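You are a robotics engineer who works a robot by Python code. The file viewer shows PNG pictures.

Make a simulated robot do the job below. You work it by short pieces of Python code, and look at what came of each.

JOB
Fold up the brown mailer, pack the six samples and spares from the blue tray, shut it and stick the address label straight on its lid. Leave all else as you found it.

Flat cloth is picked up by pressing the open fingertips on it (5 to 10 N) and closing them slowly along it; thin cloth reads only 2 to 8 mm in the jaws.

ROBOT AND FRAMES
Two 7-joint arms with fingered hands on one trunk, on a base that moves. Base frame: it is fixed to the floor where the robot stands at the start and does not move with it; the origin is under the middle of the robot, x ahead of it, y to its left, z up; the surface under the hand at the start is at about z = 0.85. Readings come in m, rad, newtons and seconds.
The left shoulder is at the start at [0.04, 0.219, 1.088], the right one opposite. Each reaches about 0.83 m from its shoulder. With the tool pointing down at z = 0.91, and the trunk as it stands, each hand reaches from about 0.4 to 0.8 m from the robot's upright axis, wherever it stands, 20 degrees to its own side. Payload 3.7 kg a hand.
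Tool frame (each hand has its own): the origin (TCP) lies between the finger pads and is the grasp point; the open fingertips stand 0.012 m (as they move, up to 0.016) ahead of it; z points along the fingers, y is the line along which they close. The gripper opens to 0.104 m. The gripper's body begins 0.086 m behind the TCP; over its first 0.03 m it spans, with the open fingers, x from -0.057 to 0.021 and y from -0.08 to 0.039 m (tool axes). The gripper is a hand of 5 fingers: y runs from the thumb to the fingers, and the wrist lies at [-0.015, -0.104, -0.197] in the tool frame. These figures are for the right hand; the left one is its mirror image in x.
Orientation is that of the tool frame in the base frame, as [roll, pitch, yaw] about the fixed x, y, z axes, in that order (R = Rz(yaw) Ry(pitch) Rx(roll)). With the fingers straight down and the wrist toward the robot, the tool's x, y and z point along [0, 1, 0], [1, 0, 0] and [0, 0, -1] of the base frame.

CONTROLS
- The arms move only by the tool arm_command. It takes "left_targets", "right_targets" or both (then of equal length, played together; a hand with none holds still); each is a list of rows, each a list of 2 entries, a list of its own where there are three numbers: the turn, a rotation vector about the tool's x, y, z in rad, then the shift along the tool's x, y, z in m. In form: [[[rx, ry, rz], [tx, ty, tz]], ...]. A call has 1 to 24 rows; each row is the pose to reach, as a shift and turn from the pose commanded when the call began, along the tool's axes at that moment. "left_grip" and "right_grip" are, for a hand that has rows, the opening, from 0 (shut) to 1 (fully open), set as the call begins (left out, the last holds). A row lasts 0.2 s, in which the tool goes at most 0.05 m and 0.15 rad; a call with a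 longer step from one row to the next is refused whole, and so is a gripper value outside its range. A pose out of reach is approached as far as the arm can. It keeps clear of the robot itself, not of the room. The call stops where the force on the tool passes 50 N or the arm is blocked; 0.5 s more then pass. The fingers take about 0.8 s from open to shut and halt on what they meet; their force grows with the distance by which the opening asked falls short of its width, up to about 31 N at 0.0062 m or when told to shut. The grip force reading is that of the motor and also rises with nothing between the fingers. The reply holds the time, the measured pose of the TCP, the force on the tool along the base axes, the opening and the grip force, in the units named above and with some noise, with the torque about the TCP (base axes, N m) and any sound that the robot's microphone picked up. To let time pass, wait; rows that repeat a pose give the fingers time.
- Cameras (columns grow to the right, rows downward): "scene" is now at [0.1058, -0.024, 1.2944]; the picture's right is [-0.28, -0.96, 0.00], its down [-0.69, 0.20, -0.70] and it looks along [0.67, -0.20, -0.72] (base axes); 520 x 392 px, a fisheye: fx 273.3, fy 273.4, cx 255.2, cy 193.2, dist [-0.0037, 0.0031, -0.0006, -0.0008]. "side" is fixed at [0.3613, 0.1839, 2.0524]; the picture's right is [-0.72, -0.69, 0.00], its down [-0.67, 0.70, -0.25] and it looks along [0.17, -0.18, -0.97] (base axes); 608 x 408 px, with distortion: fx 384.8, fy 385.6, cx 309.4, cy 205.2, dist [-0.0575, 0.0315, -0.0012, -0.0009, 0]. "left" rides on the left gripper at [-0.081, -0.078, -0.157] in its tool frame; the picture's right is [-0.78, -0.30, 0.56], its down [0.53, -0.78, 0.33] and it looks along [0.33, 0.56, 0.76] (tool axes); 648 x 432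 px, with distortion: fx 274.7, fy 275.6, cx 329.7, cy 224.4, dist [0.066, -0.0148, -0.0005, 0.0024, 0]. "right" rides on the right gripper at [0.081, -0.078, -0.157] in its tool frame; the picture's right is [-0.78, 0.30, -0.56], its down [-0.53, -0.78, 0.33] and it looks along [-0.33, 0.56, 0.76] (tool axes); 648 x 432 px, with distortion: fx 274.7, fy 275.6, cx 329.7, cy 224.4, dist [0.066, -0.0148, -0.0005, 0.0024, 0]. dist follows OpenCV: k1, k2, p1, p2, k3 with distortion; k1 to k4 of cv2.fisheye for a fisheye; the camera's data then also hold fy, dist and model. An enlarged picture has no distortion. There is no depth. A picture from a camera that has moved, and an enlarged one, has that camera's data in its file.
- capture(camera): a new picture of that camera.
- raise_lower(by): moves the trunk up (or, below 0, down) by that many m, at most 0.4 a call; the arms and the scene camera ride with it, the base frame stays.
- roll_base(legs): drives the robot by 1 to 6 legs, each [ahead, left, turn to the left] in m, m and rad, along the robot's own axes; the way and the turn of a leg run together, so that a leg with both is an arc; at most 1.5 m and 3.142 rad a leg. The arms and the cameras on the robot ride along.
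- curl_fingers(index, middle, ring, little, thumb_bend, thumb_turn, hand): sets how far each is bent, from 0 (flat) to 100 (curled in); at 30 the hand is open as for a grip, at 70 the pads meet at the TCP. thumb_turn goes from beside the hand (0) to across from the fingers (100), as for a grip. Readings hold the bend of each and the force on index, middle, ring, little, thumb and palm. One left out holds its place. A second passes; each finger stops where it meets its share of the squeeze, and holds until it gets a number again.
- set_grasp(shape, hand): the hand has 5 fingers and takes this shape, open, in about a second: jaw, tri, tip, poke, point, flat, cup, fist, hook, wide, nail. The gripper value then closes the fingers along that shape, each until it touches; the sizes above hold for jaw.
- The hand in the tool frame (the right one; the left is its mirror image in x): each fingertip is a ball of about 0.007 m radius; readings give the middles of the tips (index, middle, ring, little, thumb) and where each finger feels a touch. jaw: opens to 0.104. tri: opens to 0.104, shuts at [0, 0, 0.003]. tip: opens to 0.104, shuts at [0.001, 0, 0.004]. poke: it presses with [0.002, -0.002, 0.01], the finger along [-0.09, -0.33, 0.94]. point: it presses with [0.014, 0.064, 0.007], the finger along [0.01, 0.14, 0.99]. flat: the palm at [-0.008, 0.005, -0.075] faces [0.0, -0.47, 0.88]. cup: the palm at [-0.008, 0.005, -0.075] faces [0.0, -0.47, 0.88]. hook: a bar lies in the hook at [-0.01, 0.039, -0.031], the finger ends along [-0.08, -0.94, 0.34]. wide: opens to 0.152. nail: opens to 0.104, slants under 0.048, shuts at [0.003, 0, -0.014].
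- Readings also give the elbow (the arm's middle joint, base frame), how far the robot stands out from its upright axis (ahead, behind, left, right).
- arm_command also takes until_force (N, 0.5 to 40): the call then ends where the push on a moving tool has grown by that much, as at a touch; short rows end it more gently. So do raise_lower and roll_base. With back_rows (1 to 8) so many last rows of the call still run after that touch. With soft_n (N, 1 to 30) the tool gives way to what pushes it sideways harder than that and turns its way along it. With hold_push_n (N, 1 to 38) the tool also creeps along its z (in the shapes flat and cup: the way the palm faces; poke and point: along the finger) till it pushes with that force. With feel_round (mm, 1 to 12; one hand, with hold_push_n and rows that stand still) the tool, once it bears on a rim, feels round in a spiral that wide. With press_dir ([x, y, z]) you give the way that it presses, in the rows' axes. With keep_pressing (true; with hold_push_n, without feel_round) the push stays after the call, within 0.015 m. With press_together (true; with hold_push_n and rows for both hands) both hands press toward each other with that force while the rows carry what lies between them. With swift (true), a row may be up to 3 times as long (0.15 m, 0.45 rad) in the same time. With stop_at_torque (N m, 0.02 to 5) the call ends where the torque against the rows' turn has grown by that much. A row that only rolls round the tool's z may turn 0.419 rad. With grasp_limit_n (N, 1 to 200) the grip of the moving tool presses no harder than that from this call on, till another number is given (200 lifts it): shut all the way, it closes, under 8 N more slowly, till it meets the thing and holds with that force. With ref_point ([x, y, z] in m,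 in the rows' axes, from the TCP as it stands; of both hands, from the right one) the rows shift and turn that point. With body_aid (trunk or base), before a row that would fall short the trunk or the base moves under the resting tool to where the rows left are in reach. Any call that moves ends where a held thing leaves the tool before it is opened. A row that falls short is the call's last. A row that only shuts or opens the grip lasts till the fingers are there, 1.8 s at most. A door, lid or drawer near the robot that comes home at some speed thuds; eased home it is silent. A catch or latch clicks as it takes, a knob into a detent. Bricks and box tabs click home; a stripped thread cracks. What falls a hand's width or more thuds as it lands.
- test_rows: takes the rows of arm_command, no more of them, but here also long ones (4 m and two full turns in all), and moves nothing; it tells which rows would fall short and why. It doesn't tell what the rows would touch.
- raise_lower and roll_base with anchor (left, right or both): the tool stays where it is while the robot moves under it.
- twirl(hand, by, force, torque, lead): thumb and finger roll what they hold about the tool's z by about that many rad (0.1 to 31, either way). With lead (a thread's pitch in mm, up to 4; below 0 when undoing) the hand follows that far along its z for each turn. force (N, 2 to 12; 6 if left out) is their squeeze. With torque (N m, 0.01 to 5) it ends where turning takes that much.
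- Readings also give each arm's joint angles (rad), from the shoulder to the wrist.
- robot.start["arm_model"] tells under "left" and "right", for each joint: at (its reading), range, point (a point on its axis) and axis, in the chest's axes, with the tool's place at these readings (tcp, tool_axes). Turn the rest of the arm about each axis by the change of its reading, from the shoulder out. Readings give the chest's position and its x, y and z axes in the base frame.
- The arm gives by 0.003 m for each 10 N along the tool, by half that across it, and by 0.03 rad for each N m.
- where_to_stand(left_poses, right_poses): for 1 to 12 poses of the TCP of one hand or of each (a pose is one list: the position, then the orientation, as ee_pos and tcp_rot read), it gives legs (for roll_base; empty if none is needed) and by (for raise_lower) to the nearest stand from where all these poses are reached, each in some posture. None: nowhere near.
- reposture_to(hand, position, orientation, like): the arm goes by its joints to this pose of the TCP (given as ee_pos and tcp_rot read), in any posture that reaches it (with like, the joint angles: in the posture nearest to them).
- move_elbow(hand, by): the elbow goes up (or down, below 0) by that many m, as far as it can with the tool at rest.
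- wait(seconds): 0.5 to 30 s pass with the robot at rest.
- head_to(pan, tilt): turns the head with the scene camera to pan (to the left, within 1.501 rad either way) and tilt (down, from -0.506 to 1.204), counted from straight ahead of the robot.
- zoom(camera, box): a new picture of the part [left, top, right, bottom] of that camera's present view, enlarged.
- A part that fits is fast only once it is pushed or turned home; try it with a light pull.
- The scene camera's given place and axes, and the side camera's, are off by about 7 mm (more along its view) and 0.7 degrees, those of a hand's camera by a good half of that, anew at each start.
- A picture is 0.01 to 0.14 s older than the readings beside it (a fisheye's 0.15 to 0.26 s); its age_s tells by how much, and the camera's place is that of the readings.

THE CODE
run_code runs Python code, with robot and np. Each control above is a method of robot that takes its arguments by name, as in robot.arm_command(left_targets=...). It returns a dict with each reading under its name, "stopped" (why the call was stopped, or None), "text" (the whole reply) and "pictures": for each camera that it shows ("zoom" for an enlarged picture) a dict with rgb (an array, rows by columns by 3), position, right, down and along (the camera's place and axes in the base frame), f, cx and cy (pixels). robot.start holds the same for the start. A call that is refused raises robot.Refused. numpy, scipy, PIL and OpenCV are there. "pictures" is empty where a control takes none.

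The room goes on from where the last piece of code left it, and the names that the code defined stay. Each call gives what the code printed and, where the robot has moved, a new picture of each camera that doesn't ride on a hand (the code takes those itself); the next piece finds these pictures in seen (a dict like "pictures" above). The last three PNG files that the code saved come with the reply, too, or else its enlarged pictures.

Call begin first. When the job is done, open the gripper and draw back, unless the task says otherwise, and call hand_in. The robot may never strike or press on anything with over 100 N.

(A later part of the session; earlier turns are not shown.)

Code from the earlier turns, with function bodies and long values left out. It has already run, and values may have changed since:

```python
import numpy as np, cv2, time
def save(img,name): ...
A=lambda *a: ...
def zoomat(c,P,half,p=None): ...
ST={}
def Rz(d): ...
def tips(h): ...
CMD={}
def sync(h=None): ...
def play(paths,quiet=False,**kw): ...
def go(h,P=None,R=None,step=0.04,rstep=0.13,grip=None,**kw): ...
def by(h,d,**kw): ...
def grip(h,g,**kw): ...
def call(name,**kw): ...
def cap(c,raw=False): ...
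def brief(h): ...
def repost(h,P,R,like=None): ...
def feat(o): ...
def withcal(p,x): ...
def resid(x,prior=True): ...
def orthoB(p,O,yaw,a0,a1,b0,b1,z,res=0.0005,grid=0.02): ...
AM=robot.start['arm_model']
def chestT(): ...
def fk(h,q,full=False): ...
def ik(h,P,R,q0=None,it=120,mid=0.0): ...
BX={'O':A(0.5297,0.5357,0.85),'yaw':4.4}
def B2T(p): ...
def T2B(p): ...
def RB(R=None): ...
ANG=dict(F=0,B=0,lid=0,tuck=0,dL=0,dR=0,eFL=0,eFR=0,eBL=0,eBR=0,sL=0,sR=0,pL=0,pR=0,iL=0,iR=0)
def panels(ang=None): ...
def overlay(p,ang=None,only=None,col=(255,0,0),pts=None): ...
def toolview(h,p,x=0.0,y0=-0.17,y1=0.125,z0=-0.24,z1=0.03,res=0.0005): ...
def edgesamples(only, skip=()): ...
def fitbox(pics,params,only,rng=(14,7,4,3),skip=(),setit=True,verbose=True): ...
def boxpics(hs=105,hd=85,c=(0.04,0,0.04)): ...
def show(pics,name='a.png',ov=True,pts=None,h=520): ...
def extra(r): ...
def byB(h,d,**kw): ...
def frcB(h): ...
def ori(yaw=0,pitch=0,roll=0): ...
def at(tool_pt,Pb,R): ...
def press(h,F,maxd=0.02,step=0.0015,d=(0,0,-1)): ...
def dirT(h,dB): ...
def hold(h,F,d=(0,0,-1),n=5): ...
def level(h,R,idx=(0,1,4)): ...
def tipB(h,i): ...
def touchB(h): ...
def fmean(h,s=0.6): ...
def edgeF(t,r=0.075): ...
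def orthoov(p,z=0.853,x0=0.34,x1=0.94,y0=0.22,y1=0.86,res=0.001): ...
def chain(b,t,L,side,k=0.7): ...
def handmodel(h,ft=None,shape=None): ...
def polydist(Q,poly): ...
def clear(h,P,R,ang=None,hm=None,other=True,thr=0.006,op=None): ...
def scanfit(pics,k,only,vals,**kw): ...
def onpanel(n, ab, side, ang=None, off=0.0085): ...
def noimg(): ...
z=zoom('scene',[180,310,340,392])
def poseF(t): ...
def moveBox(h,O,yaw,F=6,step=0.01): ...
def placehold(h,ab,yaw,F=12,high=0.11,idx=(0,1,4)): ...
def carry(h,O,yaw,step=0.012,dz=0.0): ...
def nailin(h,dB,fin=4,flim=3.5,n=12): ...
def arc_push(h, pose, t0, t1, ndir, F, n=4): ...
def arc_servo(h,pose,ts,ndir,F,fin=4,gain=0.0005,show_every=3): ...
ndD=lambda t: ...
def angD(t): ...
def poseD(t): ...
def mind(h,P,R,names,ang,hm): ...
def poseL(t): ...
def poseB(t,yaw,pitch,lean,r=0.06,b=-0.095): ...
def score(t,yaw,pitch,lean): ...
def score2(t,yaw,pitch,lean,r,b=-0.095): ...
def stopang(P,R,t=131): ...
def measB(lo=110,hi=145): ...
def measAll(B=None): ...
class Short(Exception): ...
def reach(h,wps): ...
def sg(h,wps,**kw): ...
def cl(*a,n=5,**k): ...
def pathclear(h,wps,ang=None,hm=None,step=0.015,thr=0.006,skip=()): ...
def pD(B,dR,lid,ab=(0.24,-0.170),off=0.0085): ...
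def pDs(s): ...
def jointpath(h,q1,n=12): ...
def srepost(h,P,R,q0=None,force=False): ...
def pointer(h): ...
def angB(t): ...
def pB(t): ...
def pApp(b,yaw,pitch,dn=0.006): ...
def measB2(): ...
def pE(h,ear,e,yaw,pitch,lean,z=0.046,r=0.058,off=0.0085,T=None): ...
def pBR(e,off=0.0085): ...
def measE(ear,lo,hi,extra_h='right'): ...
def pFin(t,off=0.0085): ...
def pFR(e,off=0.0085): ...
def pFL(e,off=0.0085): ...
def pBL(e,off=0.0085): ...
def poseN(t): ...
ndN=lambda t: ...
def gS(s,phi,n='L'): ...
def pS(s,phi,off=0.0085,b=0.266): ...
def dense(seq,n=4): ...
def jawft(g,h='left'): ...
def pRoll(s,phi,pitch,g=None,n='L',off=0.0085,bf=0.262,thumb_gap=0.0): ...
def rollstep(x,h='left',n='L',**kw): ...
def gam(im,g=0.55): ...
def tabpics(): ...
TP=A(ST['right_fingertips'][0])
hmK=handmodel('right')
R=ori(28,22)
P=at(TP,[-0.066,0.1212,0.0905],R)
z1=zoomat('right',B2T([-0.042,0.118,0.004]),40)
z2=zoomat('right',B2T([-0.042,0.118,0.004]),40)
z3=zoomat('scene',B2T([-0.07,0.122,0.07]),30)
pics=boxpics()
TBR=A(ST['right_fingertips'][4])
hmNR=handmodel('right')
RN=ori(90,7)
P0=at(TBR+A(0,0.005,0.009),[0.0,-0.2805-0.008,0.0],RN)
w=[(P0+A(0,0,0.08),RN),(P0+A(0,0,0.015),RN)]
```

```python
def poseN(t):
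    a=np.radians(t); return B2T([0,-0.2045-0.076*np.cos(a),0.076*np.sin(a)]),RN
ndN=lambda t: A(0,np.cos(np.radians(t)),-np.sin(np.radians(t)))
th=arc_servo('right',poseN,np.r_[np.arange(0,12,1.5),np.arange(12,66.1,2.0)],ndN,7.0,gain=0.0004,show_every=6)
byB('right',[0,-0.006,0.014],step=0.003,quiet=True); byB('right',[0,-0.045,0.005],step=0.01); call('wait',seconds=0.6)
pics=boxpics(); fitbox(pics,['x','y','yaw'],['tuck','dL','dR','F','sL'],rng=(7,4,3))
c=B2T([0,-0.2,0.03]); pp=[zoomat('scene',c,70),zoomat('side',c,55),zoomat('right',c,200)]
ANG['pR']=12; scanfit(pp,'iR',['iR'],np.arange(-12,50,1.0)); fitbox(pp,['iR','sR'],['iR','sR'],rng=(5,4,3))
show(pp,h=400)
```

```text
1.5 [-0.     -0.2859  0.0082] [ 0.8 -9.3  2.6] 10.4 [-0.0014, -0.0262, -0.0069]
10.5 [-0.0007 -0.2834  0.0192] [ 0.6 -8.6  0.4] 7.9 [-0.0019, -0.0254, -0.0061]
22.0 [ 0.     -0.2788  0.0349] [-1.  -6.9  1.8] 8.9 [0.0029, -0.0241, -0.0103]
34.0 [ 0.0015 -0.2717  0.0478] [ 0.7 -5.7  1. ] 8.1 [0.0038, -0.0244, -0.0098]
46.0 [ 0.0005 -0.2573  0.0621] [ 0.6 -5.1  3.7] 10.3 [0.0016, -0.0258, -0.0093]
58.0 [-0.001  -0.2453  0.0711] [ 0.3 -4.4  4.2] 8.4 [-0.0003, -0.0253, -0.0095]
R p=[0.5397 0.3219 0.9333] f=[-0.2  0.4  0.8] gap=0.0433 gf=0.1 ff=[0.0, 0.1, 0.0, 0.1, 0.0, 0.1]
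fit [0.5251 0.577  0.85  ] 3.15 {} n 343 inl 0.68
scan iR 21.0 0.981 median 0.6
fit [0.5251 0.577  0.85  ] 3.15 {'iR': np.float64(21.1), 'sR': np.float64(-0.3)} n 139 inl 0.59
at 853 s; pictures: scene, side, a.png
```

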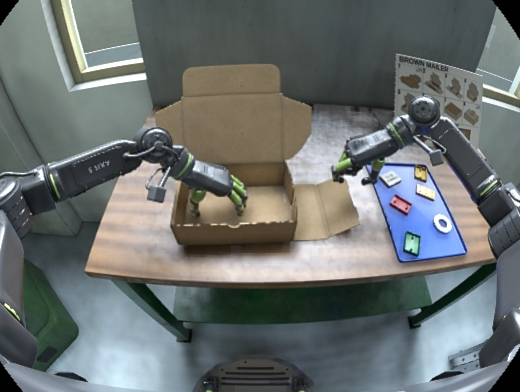

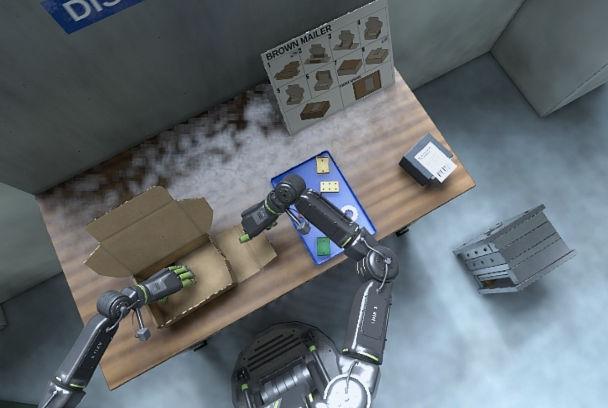

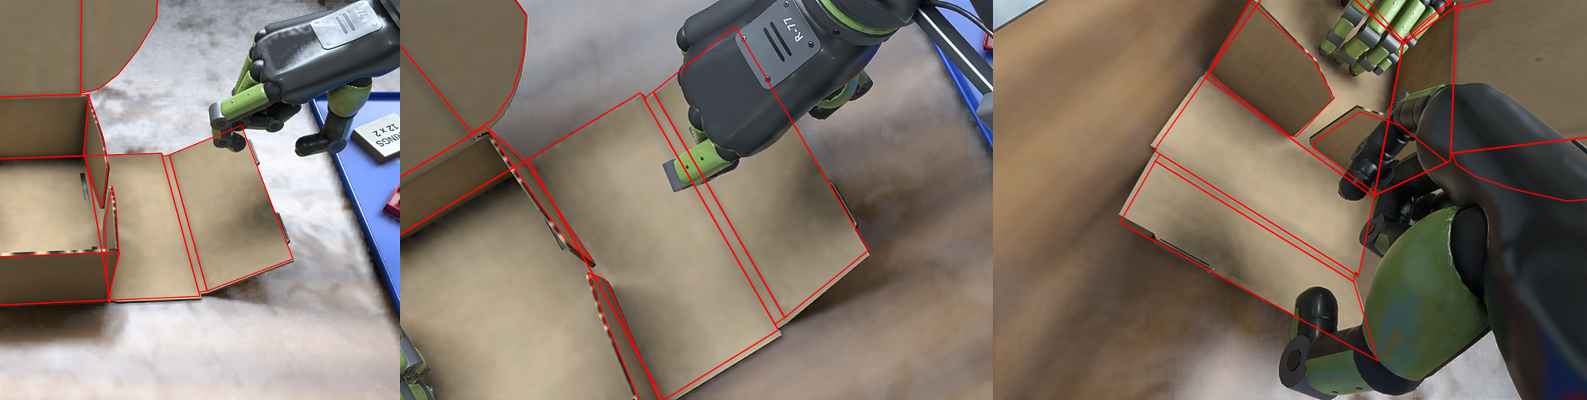

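```python
fitbox(pp+list(pics),['x','y','yaw','iR','B','F'],['iR','sR','tuck','dL','F','sL'],rng=(5,4,3))
def pS(s,phi,off=0.0085,b=0.266): return at(TBR,onpanel('iR',(0.0,-b),-1,gS(s,phi,'R'),off=off),RN),RN
def panelgap(n1,n2,ang):
    P=panels(ang); a=P[n1][0]; Q=np.concatenate([np.linspace(a[i],a[(i+1)%len(a)],20) for i in range(len(a))]); b=P[n2][0]; Q2=np.concatenate([np.linspace(b[i],b[(i+1)%len(b)],20) for i in range(len(b))])
    return round(1000*min(polydist(Q,b).min(),polydist(Q2,a).min()),1)
seq=[(0,33),(8,42),(20,52),(35,54),(50,55),(65,55),(78,55),(88,56),(90,62)]
print([panelgap('iR','dR',gS(*x,'R')) for x in seq])
for x in seq[::4]: print(x,cl('right',*pS(*x),gS(*x,'R'),hm=hmNR,thr=0.01,n=4))
q=pS(0,33,0.012); dq=Rz(BX['yaw'])@A(0,-0.02,0)
w=[(q[0]+dq+A(0,0,0.04),RN),(q[0]+dq,RN),q]
print(pathclear('right',w,hm=hmNR,thr=0.005),reach('right',w+[pS(*x) for x in seq]))
sg('right',w,step=0.012)
r=sg('right',[pS(*x) for x in dense(seq,3)],until_force=4); print(fmean('right'),ST['right_finger forces'])
c=B2T([0,-0.11,0.08]); pp=[zoomat('scene',c,75),zoomat('side',c,55),zoomat('left',c,190)]; show(pp,h=400,ov=False)
```

```text
fit [0.5222 0.577  0.85  ] 3.21 {'iR': np.float64(21.3), 'B': np.float64(83.1), 'F': np.float64(89.2)} n 564 inl 0.76
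[np.float64(109.8), np.float64(97.4), np.float64(66.3), np.float64(38.3), np.float64(23.8), np.float64(16.8), np.float64(13.9), np.float64(13.4), np.float64(13.8)]
(0, 33) {'thumb|iR': -0.5, 'thumbP|iR': 3.8, 'thumbM|iR': 3.9}
(50, 55) {'thumb|iR': -0.5}
(90, 62) {'thumb|iR': -0.5, 'thumbM|iR': 9.9, 'indexM|other:palm': 11.5}
{'thumb|iR': 2.1, 'thumbP|iR': 3.3, 'middleM|iR': 3.9, 'middle|iR': 4.9} (True, 'every row is in reach')
R p=[0.5364 0.348  0.8624] f=[-0.5  0.7 -0.5] gap=0.0433 gf=0.1 ff=[0.0, 0.1, 0.0, 0.1, 0.0, 0.0]
R p=[0.5257 0.5357 0.9568] f=[ 0.3 -0.1  1.1] gap=0.0436 gf=0.0 ff=[0.0, 0.0, 0.1, 0.1, 1.6, 0.1]
[1.18 1.02 2.2 ] [0.1, 0.0, 0.0, 0.0, 1.5, 0.1]
at 866 s; pictures: scene, side, a.png
```

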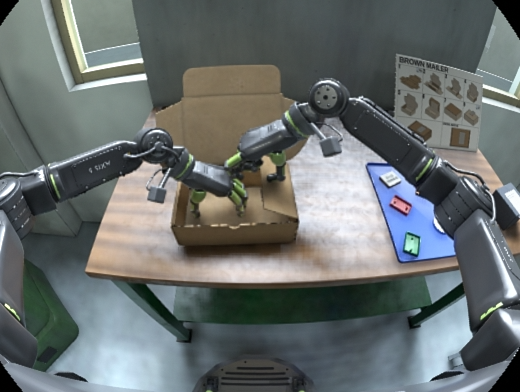

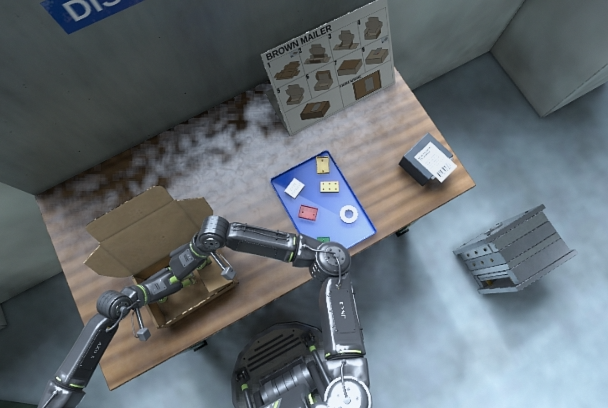

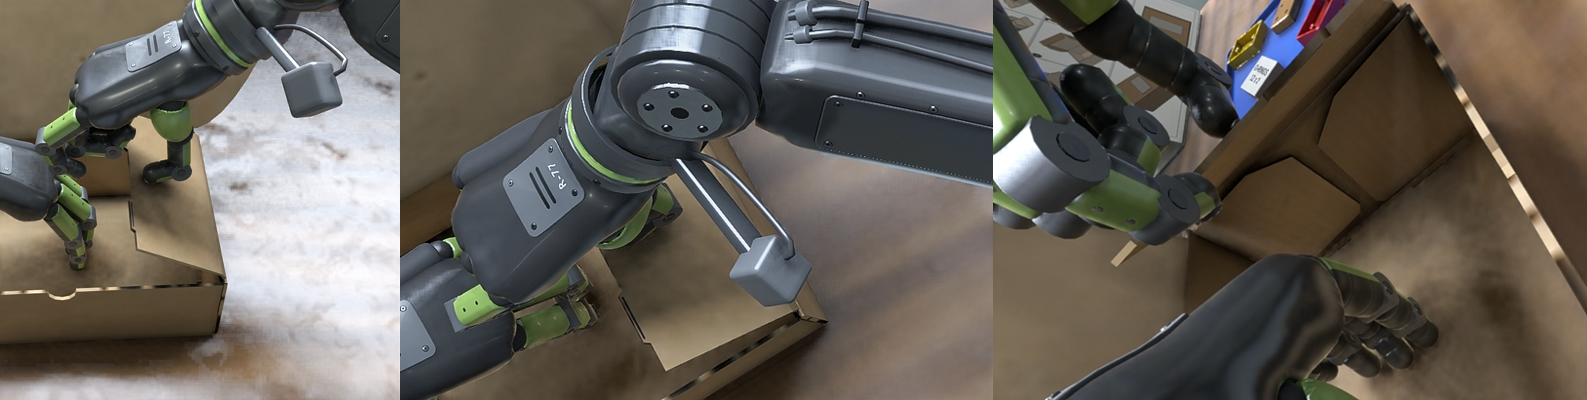

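```python
sg('right',[pS(*x) for x in dense([(90,62),(80,50),(60,42),(45,38)],3)],quiet=True)
byB('right',[0,-0.012,0.05],step=0.015,quiet=True); byB('right',[0,-0.06,0.0],quiet=True)
call('set_grasp',shape='jaw',hand='right'); grip('right',0.78,quiet=True,grasp_limit_n=14)
c=B2T([0,-0.15,0.07]); pp=[zoomat('scene',c,75),zoomat('side',c,55)]
ANG.update(gS(50,42,'R')); scanfit(pp,'sR',['sR','iR'],np.arange(30,88,1.0)); scanfit(pp,'iR',['iR'],np.arange(0,60,1.0)); fitbox(pp,['iR','sR'],['iR','sR'],rng=(8,5,4,3))
s0,ph0=ANG['sR'],ANG['pR']+ANG['iR']; assert 35<s0<62 and 25<ph0<60
q=pRoll(s0,ph0,30,0.78,n='R',off=0.02)[0]; w=[(q[0]+A(0,-0.01,0.045),q[1]),q]
print(pathclear('right',w,thr=0.005)); sg('right',w,step=0.02,quiet=True)
ph1=[(s0,ph0,30),(62,48,27),(75,54,22),(87,60,18),(88,75,14),(88,90,12)]
r=sg('right',[pRoll(*x,0.78,n='R')[0] for x in [ph1[0]]+dense(ph1,3)],until_force=5); print(fmean('right'),ST['right_finger forces'])
if not r['stopped']:
    for x,tg in (((88,98,11),0.013),((88,108,10),0.003),((88,122,8),0.002),((89,135,5),0.002)):
        rollstep(x,h='right',n='R',thumb_gap=tg)
        if np.linalg.norm(frcB('right'))>7: break
c=B2T([0,-0.11,0.05]); pp=[zoomat('scene',c,60),zoomat('side',c,50),zoomat('left',c,190)]; show(pp,h=400,ov=False)
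```

```text
scan sR 47.0 0.673 median 0.377
scan iR 20.0 0.712 median 0.36
fit [0.5222 0.577  0.85  ] 3.21 {'iR': np.float64(8.7), 'sR': np.float64(52.8)} n 138 inl 0.9
{}
R p=[0.5243 0.4623 0.9358] f=[ 0.4 -0.3  2.4] gap=0.0788 gf=0.0 ff=[0.0, 2.1, 0.0, 0.0, 0.0, 0.0]
[-0.39  1.14  2.2 ] [0.0, 1.7, 0.0, 0.0, 0.0, 0.1]
(88, 98, 11) 0.65 [-0.1  1.7  2.3] [0.0, 2.2, 0.0, 0.0, 0.1, 0.0] gap 0.0659 mid [ 0.0034 -0.0644  0.0855] th [-0.0032 -0.147   0.0678]
(88, 108, 10) 0.55 [0.8 0.3 2.1] [0.3, 1.5, 0.1, 0.0, 0.0, 0.1] gap 0.0538 mid [ 0.0055 -0.0669  0.0741] th [-0.0021 -0.1359  0.0615]
(88, 122, 8) 0.51 [0.7 0.7 1.5] [0.0, 1.8, 0.1, 0.1, 0.1, 0.0] gap 0.0524 mid [ 0.0037 -0.0693  0.0593] th [-0.003  -0.1371  0.0509]
(89, 135, 5) 0.45 [-0.2  0.   1.9] [1.7, 0.4, 0.3, 0.0, 2.3, 0.1] gap 0.0422 mid [ 0.0042 -0.0768  0.0484] th [-0.0042 -0.1326  0.0442]
at 885 s; pictures: scene, side, a.png
```

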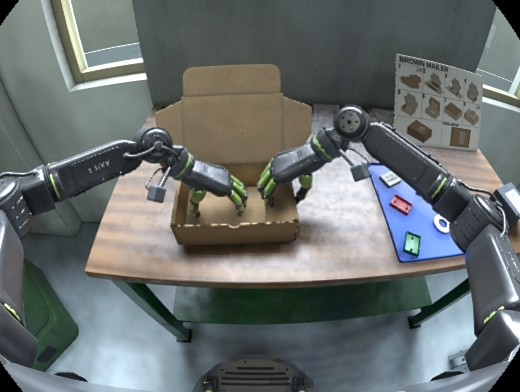

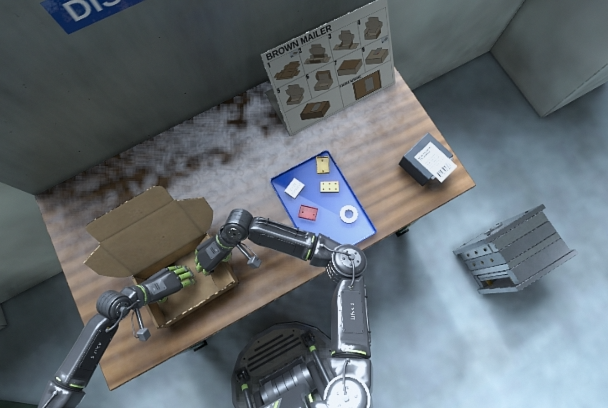

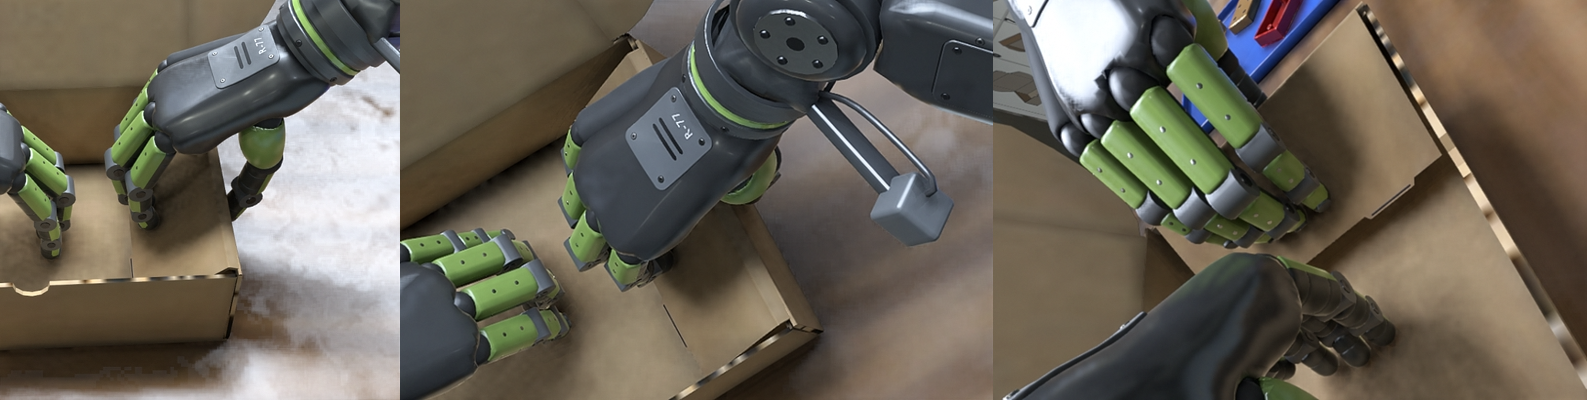

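```python
for x in ((89,146,3),(90,157,0),(90,167,0)):
    rollstep(x,h='right',n='R',thumb_gap=0.002)
    if np.linalg.norm(frcB('right'))>9: break
for g,d in ((0.15,0.003),(0.08,0.003)):
    r=byB('right',[0,-d,0],grip=g,grasp_limit_n=12); print(tipB('right',0),tipB('right',1),tipB('right',4))
call('wait',seconds=0.6); grip('right',0.0,grasp_limit_n=7); print(tipB('right',0),tipB('right',4))
def tabpicsR():
    z1=zoomat('left',B2T([-0.042,-0.118,0.004]),40); z2=zoomat('scene',B2T([-0.07,-0.122,0.07]),30)
    save(np.hstack([gam(z1['rgb']),cv2.resize(gam(z2['rgb'][130:390,130:390],0.8),(436,436),interpolation=cv2.INTER_CUBIC)[:z1['rgb'].shape[0]]]),'a.png')
tabpicsR()
```

```text
(89, 146, 3) 0.39 [-0.1  0.4  1.5] [0.8, 0.4, 0.6, 0.0, 0.1, 0.1] gap 0.0407 mid [ 0.0048 -0.0794  0.0372] th [-0.0034 -0.1353  0.0347]
(90, 157, 0) 0.31 [ 0.4 -2.   1.8] [1.6, 0.4, 0.0, 0.0, 3.6, 0.0] gap 0.0336 mid [ 0.0049 -0.0877  0.0304] th [-0.0028 -0.1337  0.0326]
(90, 167, 0) 0.22 [-0.6 -4.3  7.6] [5.3, 1.4, 0.0, 0.0, 11.5, 0.0] gap 0.0251 mid [ 0.0049 -0.0979  0.0284] th [-0.004  -0.131   0.0283]
R p=[0.5255 0.4575 0.8818] f=[-0.6 -1.4  6.6] gap=0.0251 gf=12.2 ff=[5.7, 2.2, 0.0, 0.1, 9.4, 0.0]
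[-0.0094 -0.1025  0.0285] [ 0.0066 -0.1014  0.0296] [-0.003  -0.134   0.0314]
R p=[0.5242 0.4577 0.8822] f=[0.2 1.6 4.8] gap=0.0252 gf=12.1 ff=[6.0, 2.6, 0.0, 0.0, 6.9, 0.1]
[-0.0121 -0.101   0.0292] [ 0.0052 -0.1012  0.0301] [-0.0043 -0.1338  0.0318]
R p=[0.5241 0.4577 0.8823] f=[0.6 3.1 5.7] gap=0.0232 gf=7.1 ff=[4.5, 2.5, 0.0, 0.0, 4.3, 0.0]
[-0.012  -0.1004  0.0283] [-0.0042 -0.1338  0.0299]
at 890 s; pictures: scene, side, a.png
```

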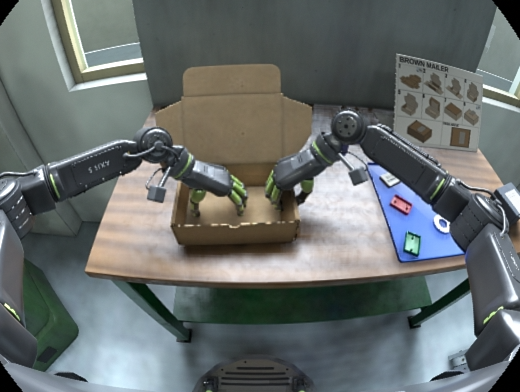

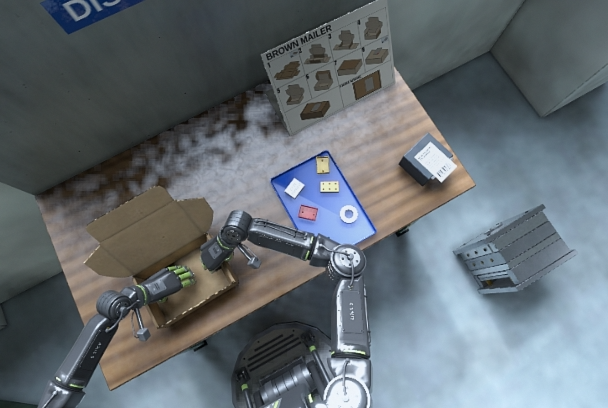

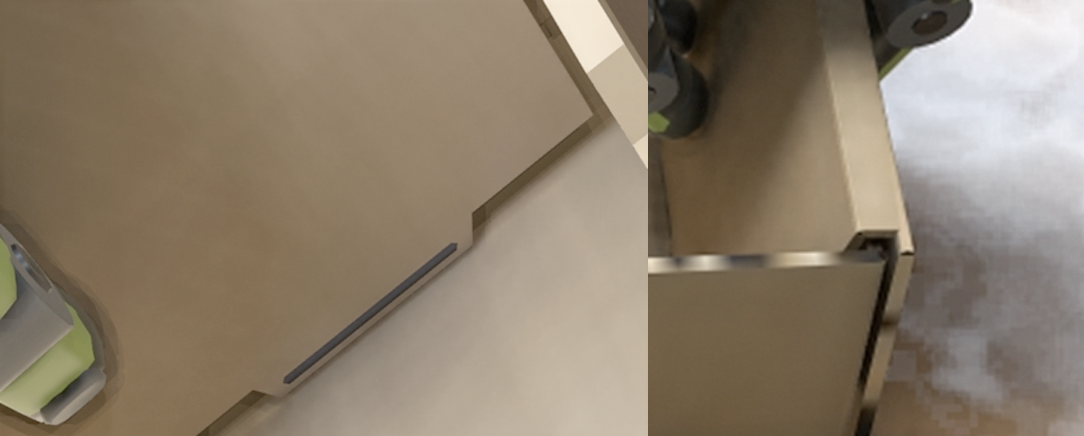

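```python
for k,(dz,lim) in enumerate(((0.003,9),(0.002,12),(0.001,14),(0.0,16))):
    r=byB('right',[0,0,dz],grip=0.0,grasp_limit_n=lim); call('wait',seconds=0.5)
    th=tipB('right',4); print(tipB('right',0),th,frcB('right').round(1),ST['right_finger_gap'],ST['right_finger forces'])
    f=frcB('right')[1]
    if abs(f)>2.5: byB('right',[0,np.clip(f*0.0006,-0.004,0.004),0])
    if ST['right_finger_gap']<0.0115: break
tabpicsR()
```

```text
R p=[0.5238 0.4578 0.8827] f=[2.6 2.8 2.2] gap=0.0217 gf=9.2 ff=[4.4, 2.2, 0.0, 0.1, 4.0, 0.1]
[-0.0123 -0.1003  0.0286] [-0.0044 -0.1337  0.0304] [3.1 2.9 1. ] 0.0218 [4.6, 2.3, 0.1, 0.0, 4.5, 0.1]
R p=[0.524  0.458  0.8826] f=[1.7 2.  2. ] gap=0.0213 gf=9.3 ff=[5.2, 2.2, 0.0, 0.0, 5.4, 0.0]
R p=[0.5236 0.4578 0.8827] f=[1.4 1.8 0. ] gap=0.0208 gf=11.6 ff=[5.2, 3.0, 0.0, 0.0, 7.0, 0.0]
[-0.0104 -0.1027  0.0286] [-0.0044 -0.1336  0.0306] [0.9 1.6 0.1] 0.0202 [5.1, 2.8, 0.1, 0.1, 6.9, 0.1]
R p=[0.5241 0.4578 0.884 ] f=[2.  2.3 0.6] gap=0.0183 gf=13.8 ff=[5.6, 3.1, 0.0, 0.1, 8.1, 0.0]
[-0.0113 -0.1034  0.0306] [-0.004  -0.1314  0.0326] [ 1.6  0.7 -0.4] 0.0178 [5.2, 2.9, 0.0, 0.0, 8.0, 0.1]
R p=[0.5232 0.4566 0.8855] f=[ 1.5 -0.5 -1. ] gap=0.0165 gf=16.1 ff=[5.9, 2.8, 0.1, 0.0, 9.2, 0.0]
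[-0.0125 -0.1058  0.0328] [-0.0056 -0.131   0.0341] [ 0.8 -0.7 -1.6] 0.0168 [5.7, 2.6, 0.0, 0.0, 9.2, 0.1]
at 896 s; pictures: scene, side, a.png
```

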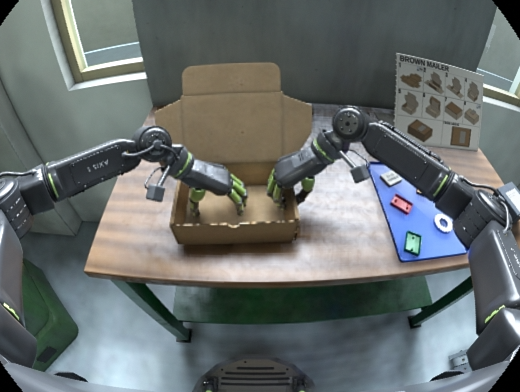

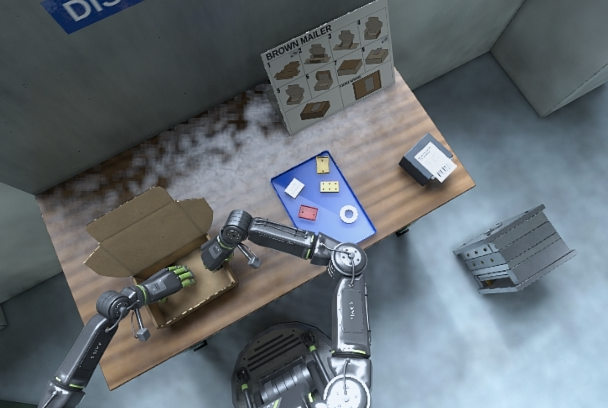

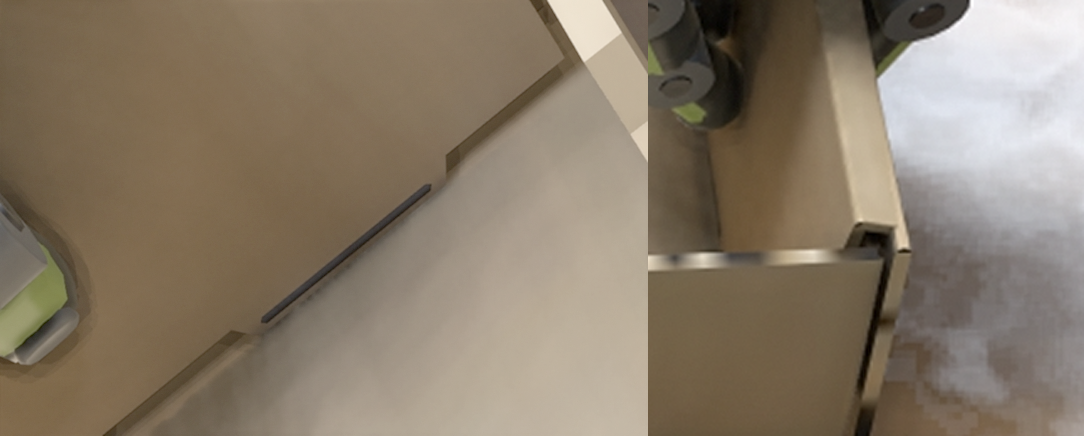

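```python
call('wait',seconds=0.5)
print(brief('left')); print(brief('right'))
print(T2B(tips('right')), frcB('right'))
print({k:v for k,v in ST.items() if k.startswith('right')})
tabpicsR()
p=cap('left'); q=cap('right')
save(np.hstack([gam(p['rgb']),gam(q['rgb'])]),'b.png')
show(boxpics(),'c.png',ov=False)
```

```text
L p=[0.519  0.6168 0.8635] f=[-0.7  1.2 17.4] gap=0.0795 gf=0.7 ff=[0.1, 9.3, 0.0, 0.1, 8.8, 0.0]
R p=[0.5232 0.4565 0.8857] f=[ 1.1  0.  -1.2] gap=0.0168 gf=16.0 ff=[5.5, 2.5, 0.0, 0.1, 9.1, 0.0]
[[-0.0125 -0.1059  0.0328]
 [ 0.0052 -0.106   0.0341]
 [ 0.0207 -0.1044  0.037 ]
 [ 0.0355 -0.1052  0.0484]
 [-0.0056 -0.1311  0.0341]] [ 1.14   -0.0202 -1.2   ]
{'right_ee_pos': [0.636, 0.2786, 0.8857], 'right_tcp_rot': [-3.141, 0.002, 2.946], 'right_ft_force': [1.1, -0.3, -1.2], 'right_wrist_torque': [-0.03, 0.02, -0.01], 'right_finger_gap': 0.0168, 'right_gripper_force': 16.0, 'right_shape': 'jaw', 'right_bend': [66.0, 67.0, 65.0, 67.0, 65.0, 100.0], 'right_finger forces': [5.5, 2.5, 0.0, 0.1, 9.1, 0.0], 'right_fingertips': [[0.006, 0.0148, 0.0029], [-0.0117, 0.0138, 0.0016], [-0.0272, 0.0146, -0.0013], [-0.042, 0.013, -0.0126], [0.0004, -0.0107, 0.0016]], 'right_joint angles': [1.189, 0.564, -1.23, 1.436, 1.744, -1.244, -0.946], 'right_elbow': [0.3626, 0.0522, 1.0661], "right joints allow a turn about the tool's z of": [3.491, -2.094], 'right_mean force': [0.79, -0.64, -1.48], 'right_touch': [[0.0058, 0.0092, 0.0045], [-0.0115, 0.0078, 0.002], None, None, [-0.0003, -0.0064, 0.0024]], 'right hand out of reach, approached as far as the arm can': 'row 1 (row 1: joint 4 at its end (1 is at the shoulder); short by 0.036 m and 0.122 rad)', 'right_still pressing with': 18}
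at 897 s; pictures: scene, side, a.png, b.png, c.png
```

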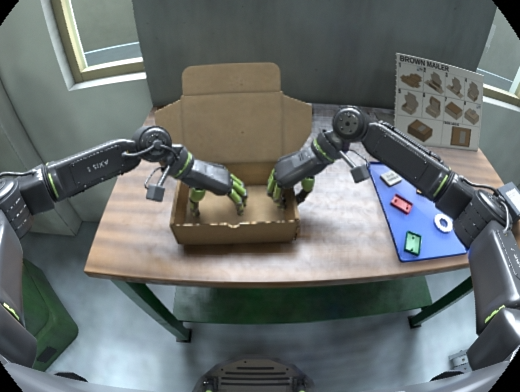

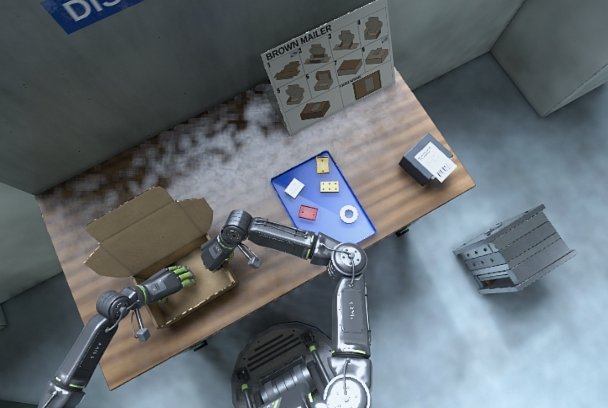

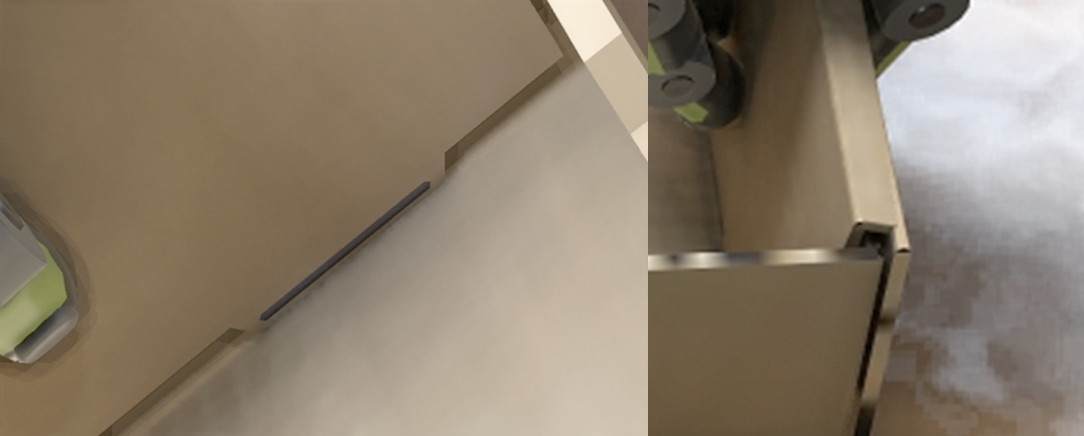

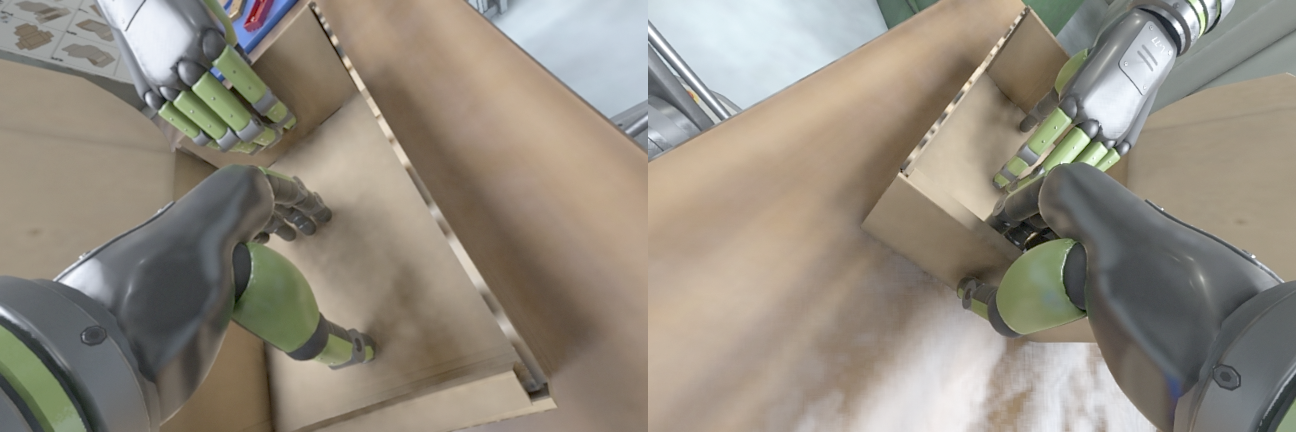

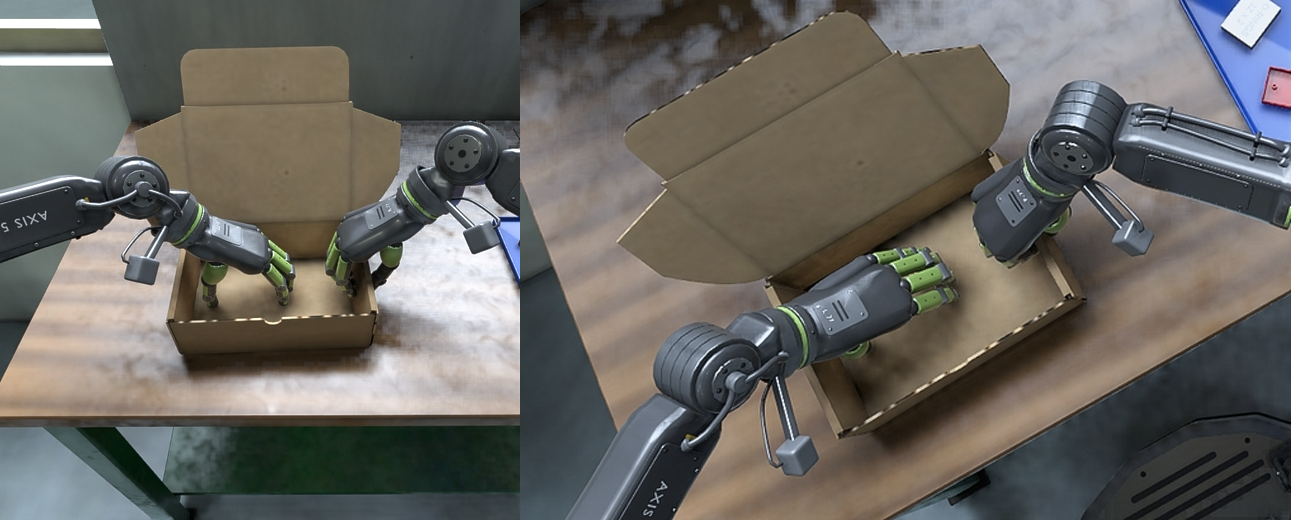

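```python
for lim in (20,23,26):
    r=play({'right':[CMD['right']]*4},right_grip=0.0,grasp_limit_n=lim)
    print(lim,T2B(tips('right'))[[0,1,4]].round(4).tolist(),frcB('right').round(1))
    if 'click' in r['text']: break
    f=frcB('right')[1]
    if abs(f)>2.5: byB('right',[0,np.clip(f*0.0003,-0.0015,0.0015),0],quiet=True)
tabpicsR()
```

```text
R p=[0.5235 0.4548 0.8855] f=[ 1.  -3.6 -1.1] gap=0.0099 gf=20.3 ff=[7.1, 3.8, 0.2, 0.0, 14.4, 0.1]
20 [[-0.0133, -0.1123, 0.0325], [0.005, -0.1117, 0.0336], [-0.0049, -0.1315, 0.0335]] [ 0.8 -3.6 -1.1]
R p=[0.5231 0.4548 0.8859] f=[ 1.5 -3.1 -0.4] gap=0.0078 gf=23.0 ff=[9.5, 5.3, 1.1, 0.0, 18.4, 0.0]
23 [[-0.0115, -0.1124, 0.0328], [0.0059, -0.1118, 0.0342], [-0.0053, -0.1315, 0.0339]] [ 1.3 -3.2 -0.4]
R p=[0.525  0.4552 0.8858] f=[ 1.6 -2.3 -1.6] gap=0.0066 gf=25.8 ff=[12.3, 5.8, 1.1, 0.0, 21.0, 0.0]
26 [[-0.0129, -0.1123, 0.0329], [0.0063, -0.1118, 0.0337], [-0.0037, -0.1314, 0.0339]] [ 1.4 -2.4 -1.6]
at 901 s; pictures: scene, side, a.png
```

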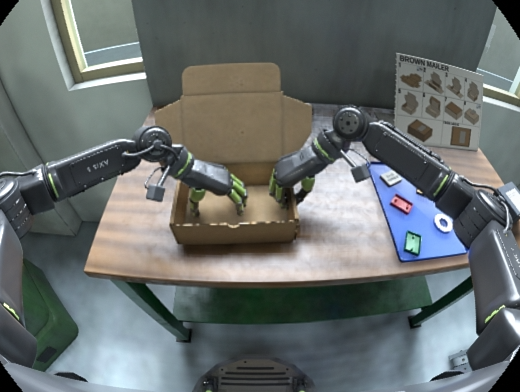

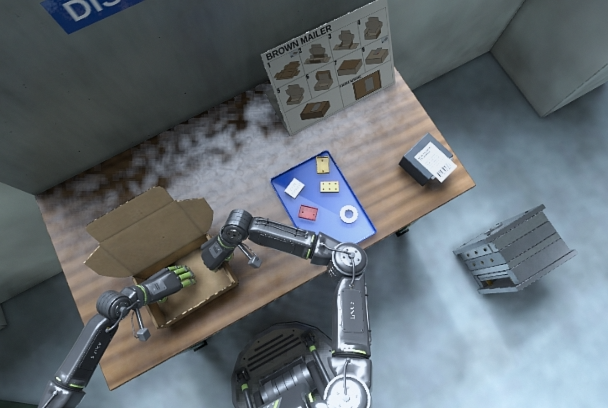

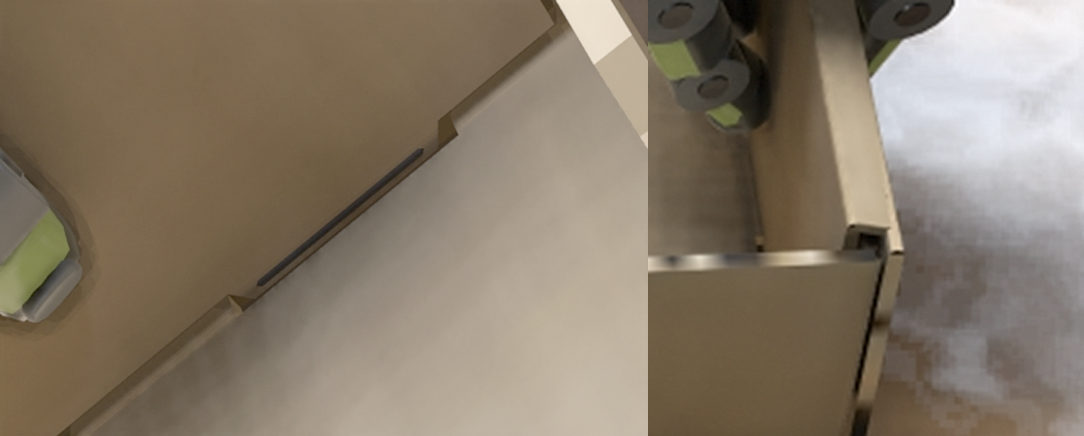

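```python
r=play({'right':[CMD['right']]*3},right_grip=0.0,grasp_limit_n=7)
print(frcB('right'))
sync('left')
by('left',[0,0,0.012],step=0.004); 
print(pathclear('left',[(CMD['left'][0]+A(0,0,0.13),CMD['left'][1])]))
sg('left',[(CMD['left'][0]+A(0,0,0.13),None)])
tabpicsR()
print(brief('right'))
```

```text
R p=[0.5246 0.4554 0.8859] f=[-0.7 -1.3  0.4] gap=0.0079 gf=7.5 ff=[2.4, 1.8, 0.0, 0.1, 5.5, 0.0]
[-0.7233 -1.2152  0.4   ]
L p=[0.5172 0.6175 0.8662] f=[-0.4 -0.2  1.6] gap=0.0818 gf=0.0 ff=[0.1, 0.9, 0.0, 0.1, 0.0, 0.0]
{}
L p=[0.518  0.6163 0.9964] f=[-0.  -0.2  0.5] gap=0.0819 gf=0.1 ff=[0.1, 0.1, 0.0, 0.0, 0.1, 0.1]
R p=[0.5248 0.4556 0.887 ] f=[-0.  -0.3 -0.2] gap=0.0074 gf=7.6 ff=[3.3, 1.5, 0.5, 0.0, 5.4, 0.0]
at 904 s; pictures: scene, side, a.png
```

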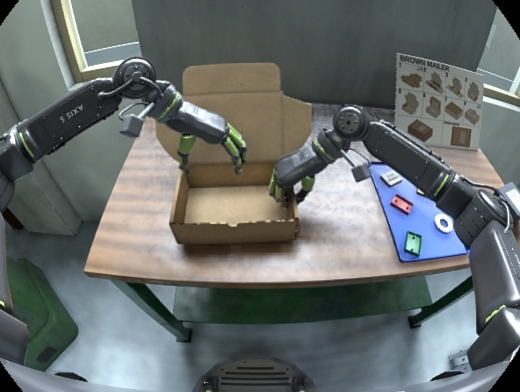

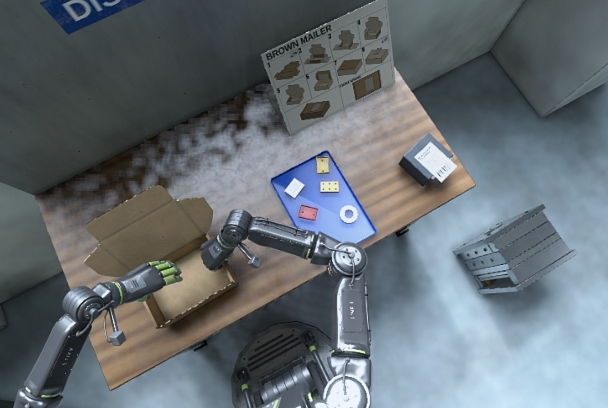

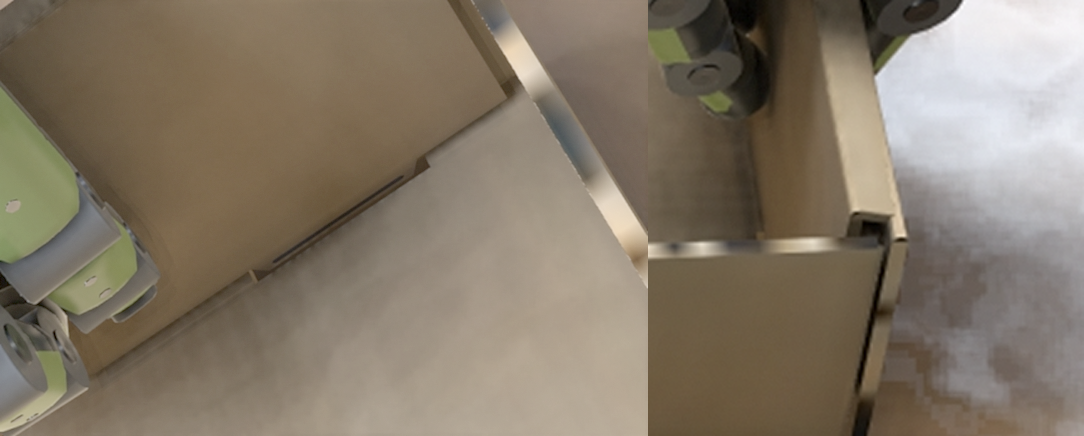

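```python
call('set_grasp',shape='poke',hand='left'); call('wait',seconds=0.6)
tl=A(ST['left_fingertips']); print(tl)
ANG.update(sR=90,pR=90,iR=90,sL=90,pL=90,iL=90)
for yw,pt in [(-28,22),(-20,22),(-35,22),(-28,28),(-15,25),(-40,25)]:
    R=ori(yw,pt); P=at(tl[0],[-0.064,-0.1205,0.0845],R)
    print(yw,pt,cl('left',P,R,thr=0.008),reach('left',[(P+A(0,0,0.05),R),(P,R)]))
print(T2B(tips('right')))
```

```text
[[-0.0014 -0.0002  0.0029]
 [ 0.0088 -0.0031 -0.0463]
 [ 0.0253 -0.0062 -0.0549]
 [ 0.0384 -0.0088 -0.062 ]
 [-0.0062 -0.0026 -0.0405]]
-28 22 {'index|pR': -1.0, 'index|iR': -0.6, 'index|sR': 0.2, 'index|eFR': 4.1, 'ringP|other:palm': 6.6} (True, 'every row is in reach')
-20 22 {'index|pR': -1.0, 'index|iR': -0.6, 'index|sR': 0.2, 'index|eFR': 4.1, 'middleP|other:palm': 9.0} (False, 'left hand would fall short: row 1, 2 (row 1: joint 5, 7 at its end (1 is at the shoulder); short by 0.064 m and 0.471 rad; another posture of the arm reaches the last pose; with body_aid the robot looks for a place from which the rows are in reach)')
-35 22 {'index|pR': -1.0, 'index|iR': -0.6, 'index|sR': 0.2, 'index|eFR': 4.1, 'ringP|other:palm': 4.6} (True, 'every row is in reach')
-28 28 {'index|pR': -1.0, 'index|iR': -0.6, 'index|sR': 0.2, 'index|eFR': 4.1, 'ringP|other:palm': 10.9} (True, 'every row is in reach')
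-15 25 {'index|pR': -1.0, 'index|iR': -0.6, 'index|sR': 0.2, 'index|eFR': 4.1, 'middleP|other:palm': 11.4} (False, 'left hand would fall short: row 1, 2 (row 1: joint 5, 7 at its end (1 is at the shoulder); short by 0.07 m and 0.524 rad; another posture of the arm reaches the last pose; with body_aid the robot looks for a place from which the rows are in reach)')
-40 25 {'index|pR': -1.0, 'index|iR': -0.6, 'index|sR': 0.2, 'index|eFR': 4.1, 'ringP|other:palm': 5.3} (True, 'every row is in reach')
[[-0.0105 -0.1108  0.0327]
 [ 0.0055 -0.1103  0.0343]
 [ 0.0234 -0.1106  0.0366]
 [ 0.0385 -0.1095  0.0489]
 [-0.0037 -0.131   0.0336]]
at 906 s; pictures: scene, side
```

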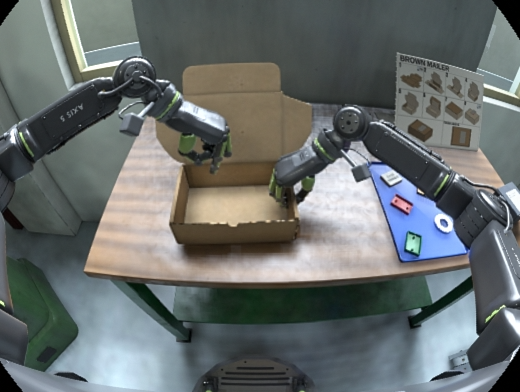

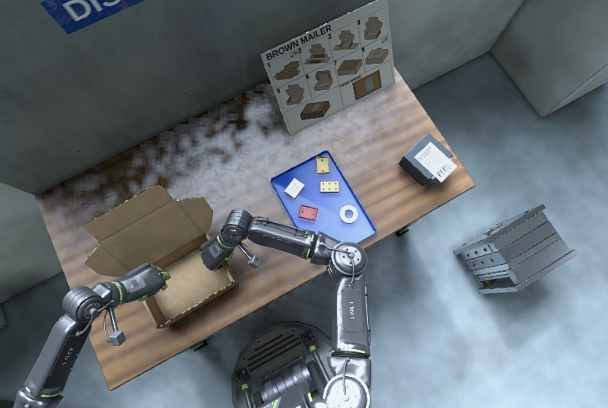

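```python
R=ori(-30,28); 
P1=at(tl[0],[-0.10,-0.03,0.15],R); P2=at(tl[0],[-0.095,-0.1205,0.105],R); P3=at(tl[0],[-0.066,-0.1205,0.094],R)
w=[(P1,R),(P2,R),(P3,R)]
print(pathclear('left',w), reach('left',w))
sg('left',w,step=0.025)
print(tipB('left',0), ST['left_joint angles'])
z=zoomat('scene',B2T([-0.07,-0.122,0.07]),45); z2=zoomat('left',B2T([-0.066,-0.12,0.08]),80); z3=zoomat('right',B2T([-0.066,-0.12,0.08]),80)
show([z,z2,z3],ov=False,h=400)
```

```text
{'ringP|other:palm': 15.6} (False, 'left hand would fall short: row 1, 2, 3 (row 1: joint 5, 7 at its end (1 is at the shoulder); short by 0.022 m and 0.209 rad; another posture of the arm reaches the last pose; with body_aid the robot looks for a place from which the rows are in reach)')
Traceback (most recent call last):
  File "code117", line 5, in <module>
    sg('left',w,step=0.025)
    ~~^^^^^^^^^^^^^^^^^^^^^
Short: left hand would fall short: row 1, 2, 3 (row 1: joint 5, 7 at its end (1 is at the shoulder); short by 0.022 m and 0.209 rad; another posture of the arm reaches the last pose; with body_aid the robot looks for a place from which the rows are in reach)
at 906 s; pictures: scene, side
```

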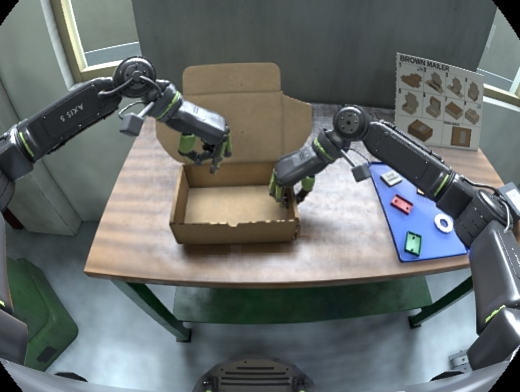

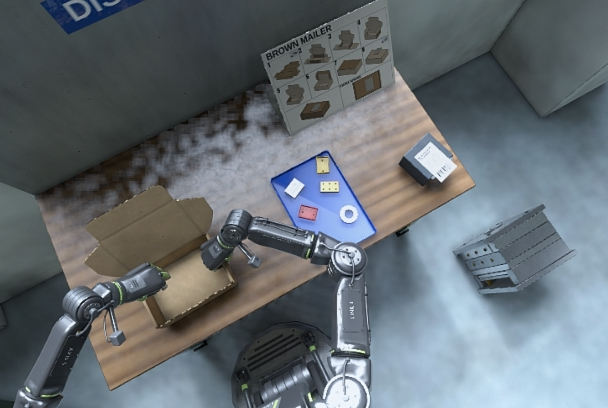

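```python
print(ST['left_joint angles'], AM['left']['range'])
for yw,pt in [(-28,28),(-35,28),(-40,30),(-45,32),(-35,24)]:
    R=ori(yw,pt); Rm=ori(yw-20,pt-8)
    for nm,w in {'a':[(at(tl[0],[-0.06,-0.05,0.14],Rm),Rm),(at(tl[0],[-0.074,-0.1205,0.105],R),R),(at(tl[0],[-0.066,-0.1205,0.094],R),R)],
                 'b':[(at(tl[0],[-0.068,-0.1205,0.125],R),R),(at(tl[0],[-0.066,-0.1205,0.094],R),R)]}.items():
        print(yw,pt,nm,pathclear('left',w,skip=('index|pR',)), reach('left',w)[1][:90])
```

```text
[1.559, 0.712, -1.459, 1.611, -1.192, 1.129, 2.494] [[-1.15192, 2.96706], [-0.40143, 2.56563], [-2.56563, 2.56563], [0.03491, 2.51327], [-2.86234, 2.86234], [-2.00713, 2.00713], [-3.00197, 3.00197]]
-28 28 a {'ringP|other:palm': 16.4, 'middleP|other:palm': 27.7} every row is in reach
-28 28 b {'ringP|other:palm': 16.4, 'middleP|other:palm': 20.7, 'index|other:palm': 20.8, 'indexM|other:palm': 28.3} every row is in reach
-35 28 a {'ringP|other:palm': 13.8, 'middleP|other:palm': 27.9} every row is in reach
-35 28 b {'ringP|other:palm': 13.8, 'index|other:palm': 20.8, 'middleP|other:palm': 25.6} every row is in reach
-40 30 a {'ringP|other:palm': 13.6} every row is in reach
-40 30 b {'ringP|other:palm': 13.6, 'index|other:palm': 20.8} every row is in reach
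-45 32 a {'ringP|other:palm': 13.3} every row is in reach
-45 32 b {'ringP|other:palm': 13.3, 'index|other:palm': 20.8} every row is in reach
-35 24 a {'ringP|other:palm': 11.1, 'middleP|other:palm': 25.0} every row is in reach
-35 24 b {'ringP|other:palm': 11.1, 'index|other:palm': 20.8, 'middleP|other:palm': 22.5, 'indexM|other:palm': 27.9} every row is in reach
at 906 s; pictures: scene, side
```

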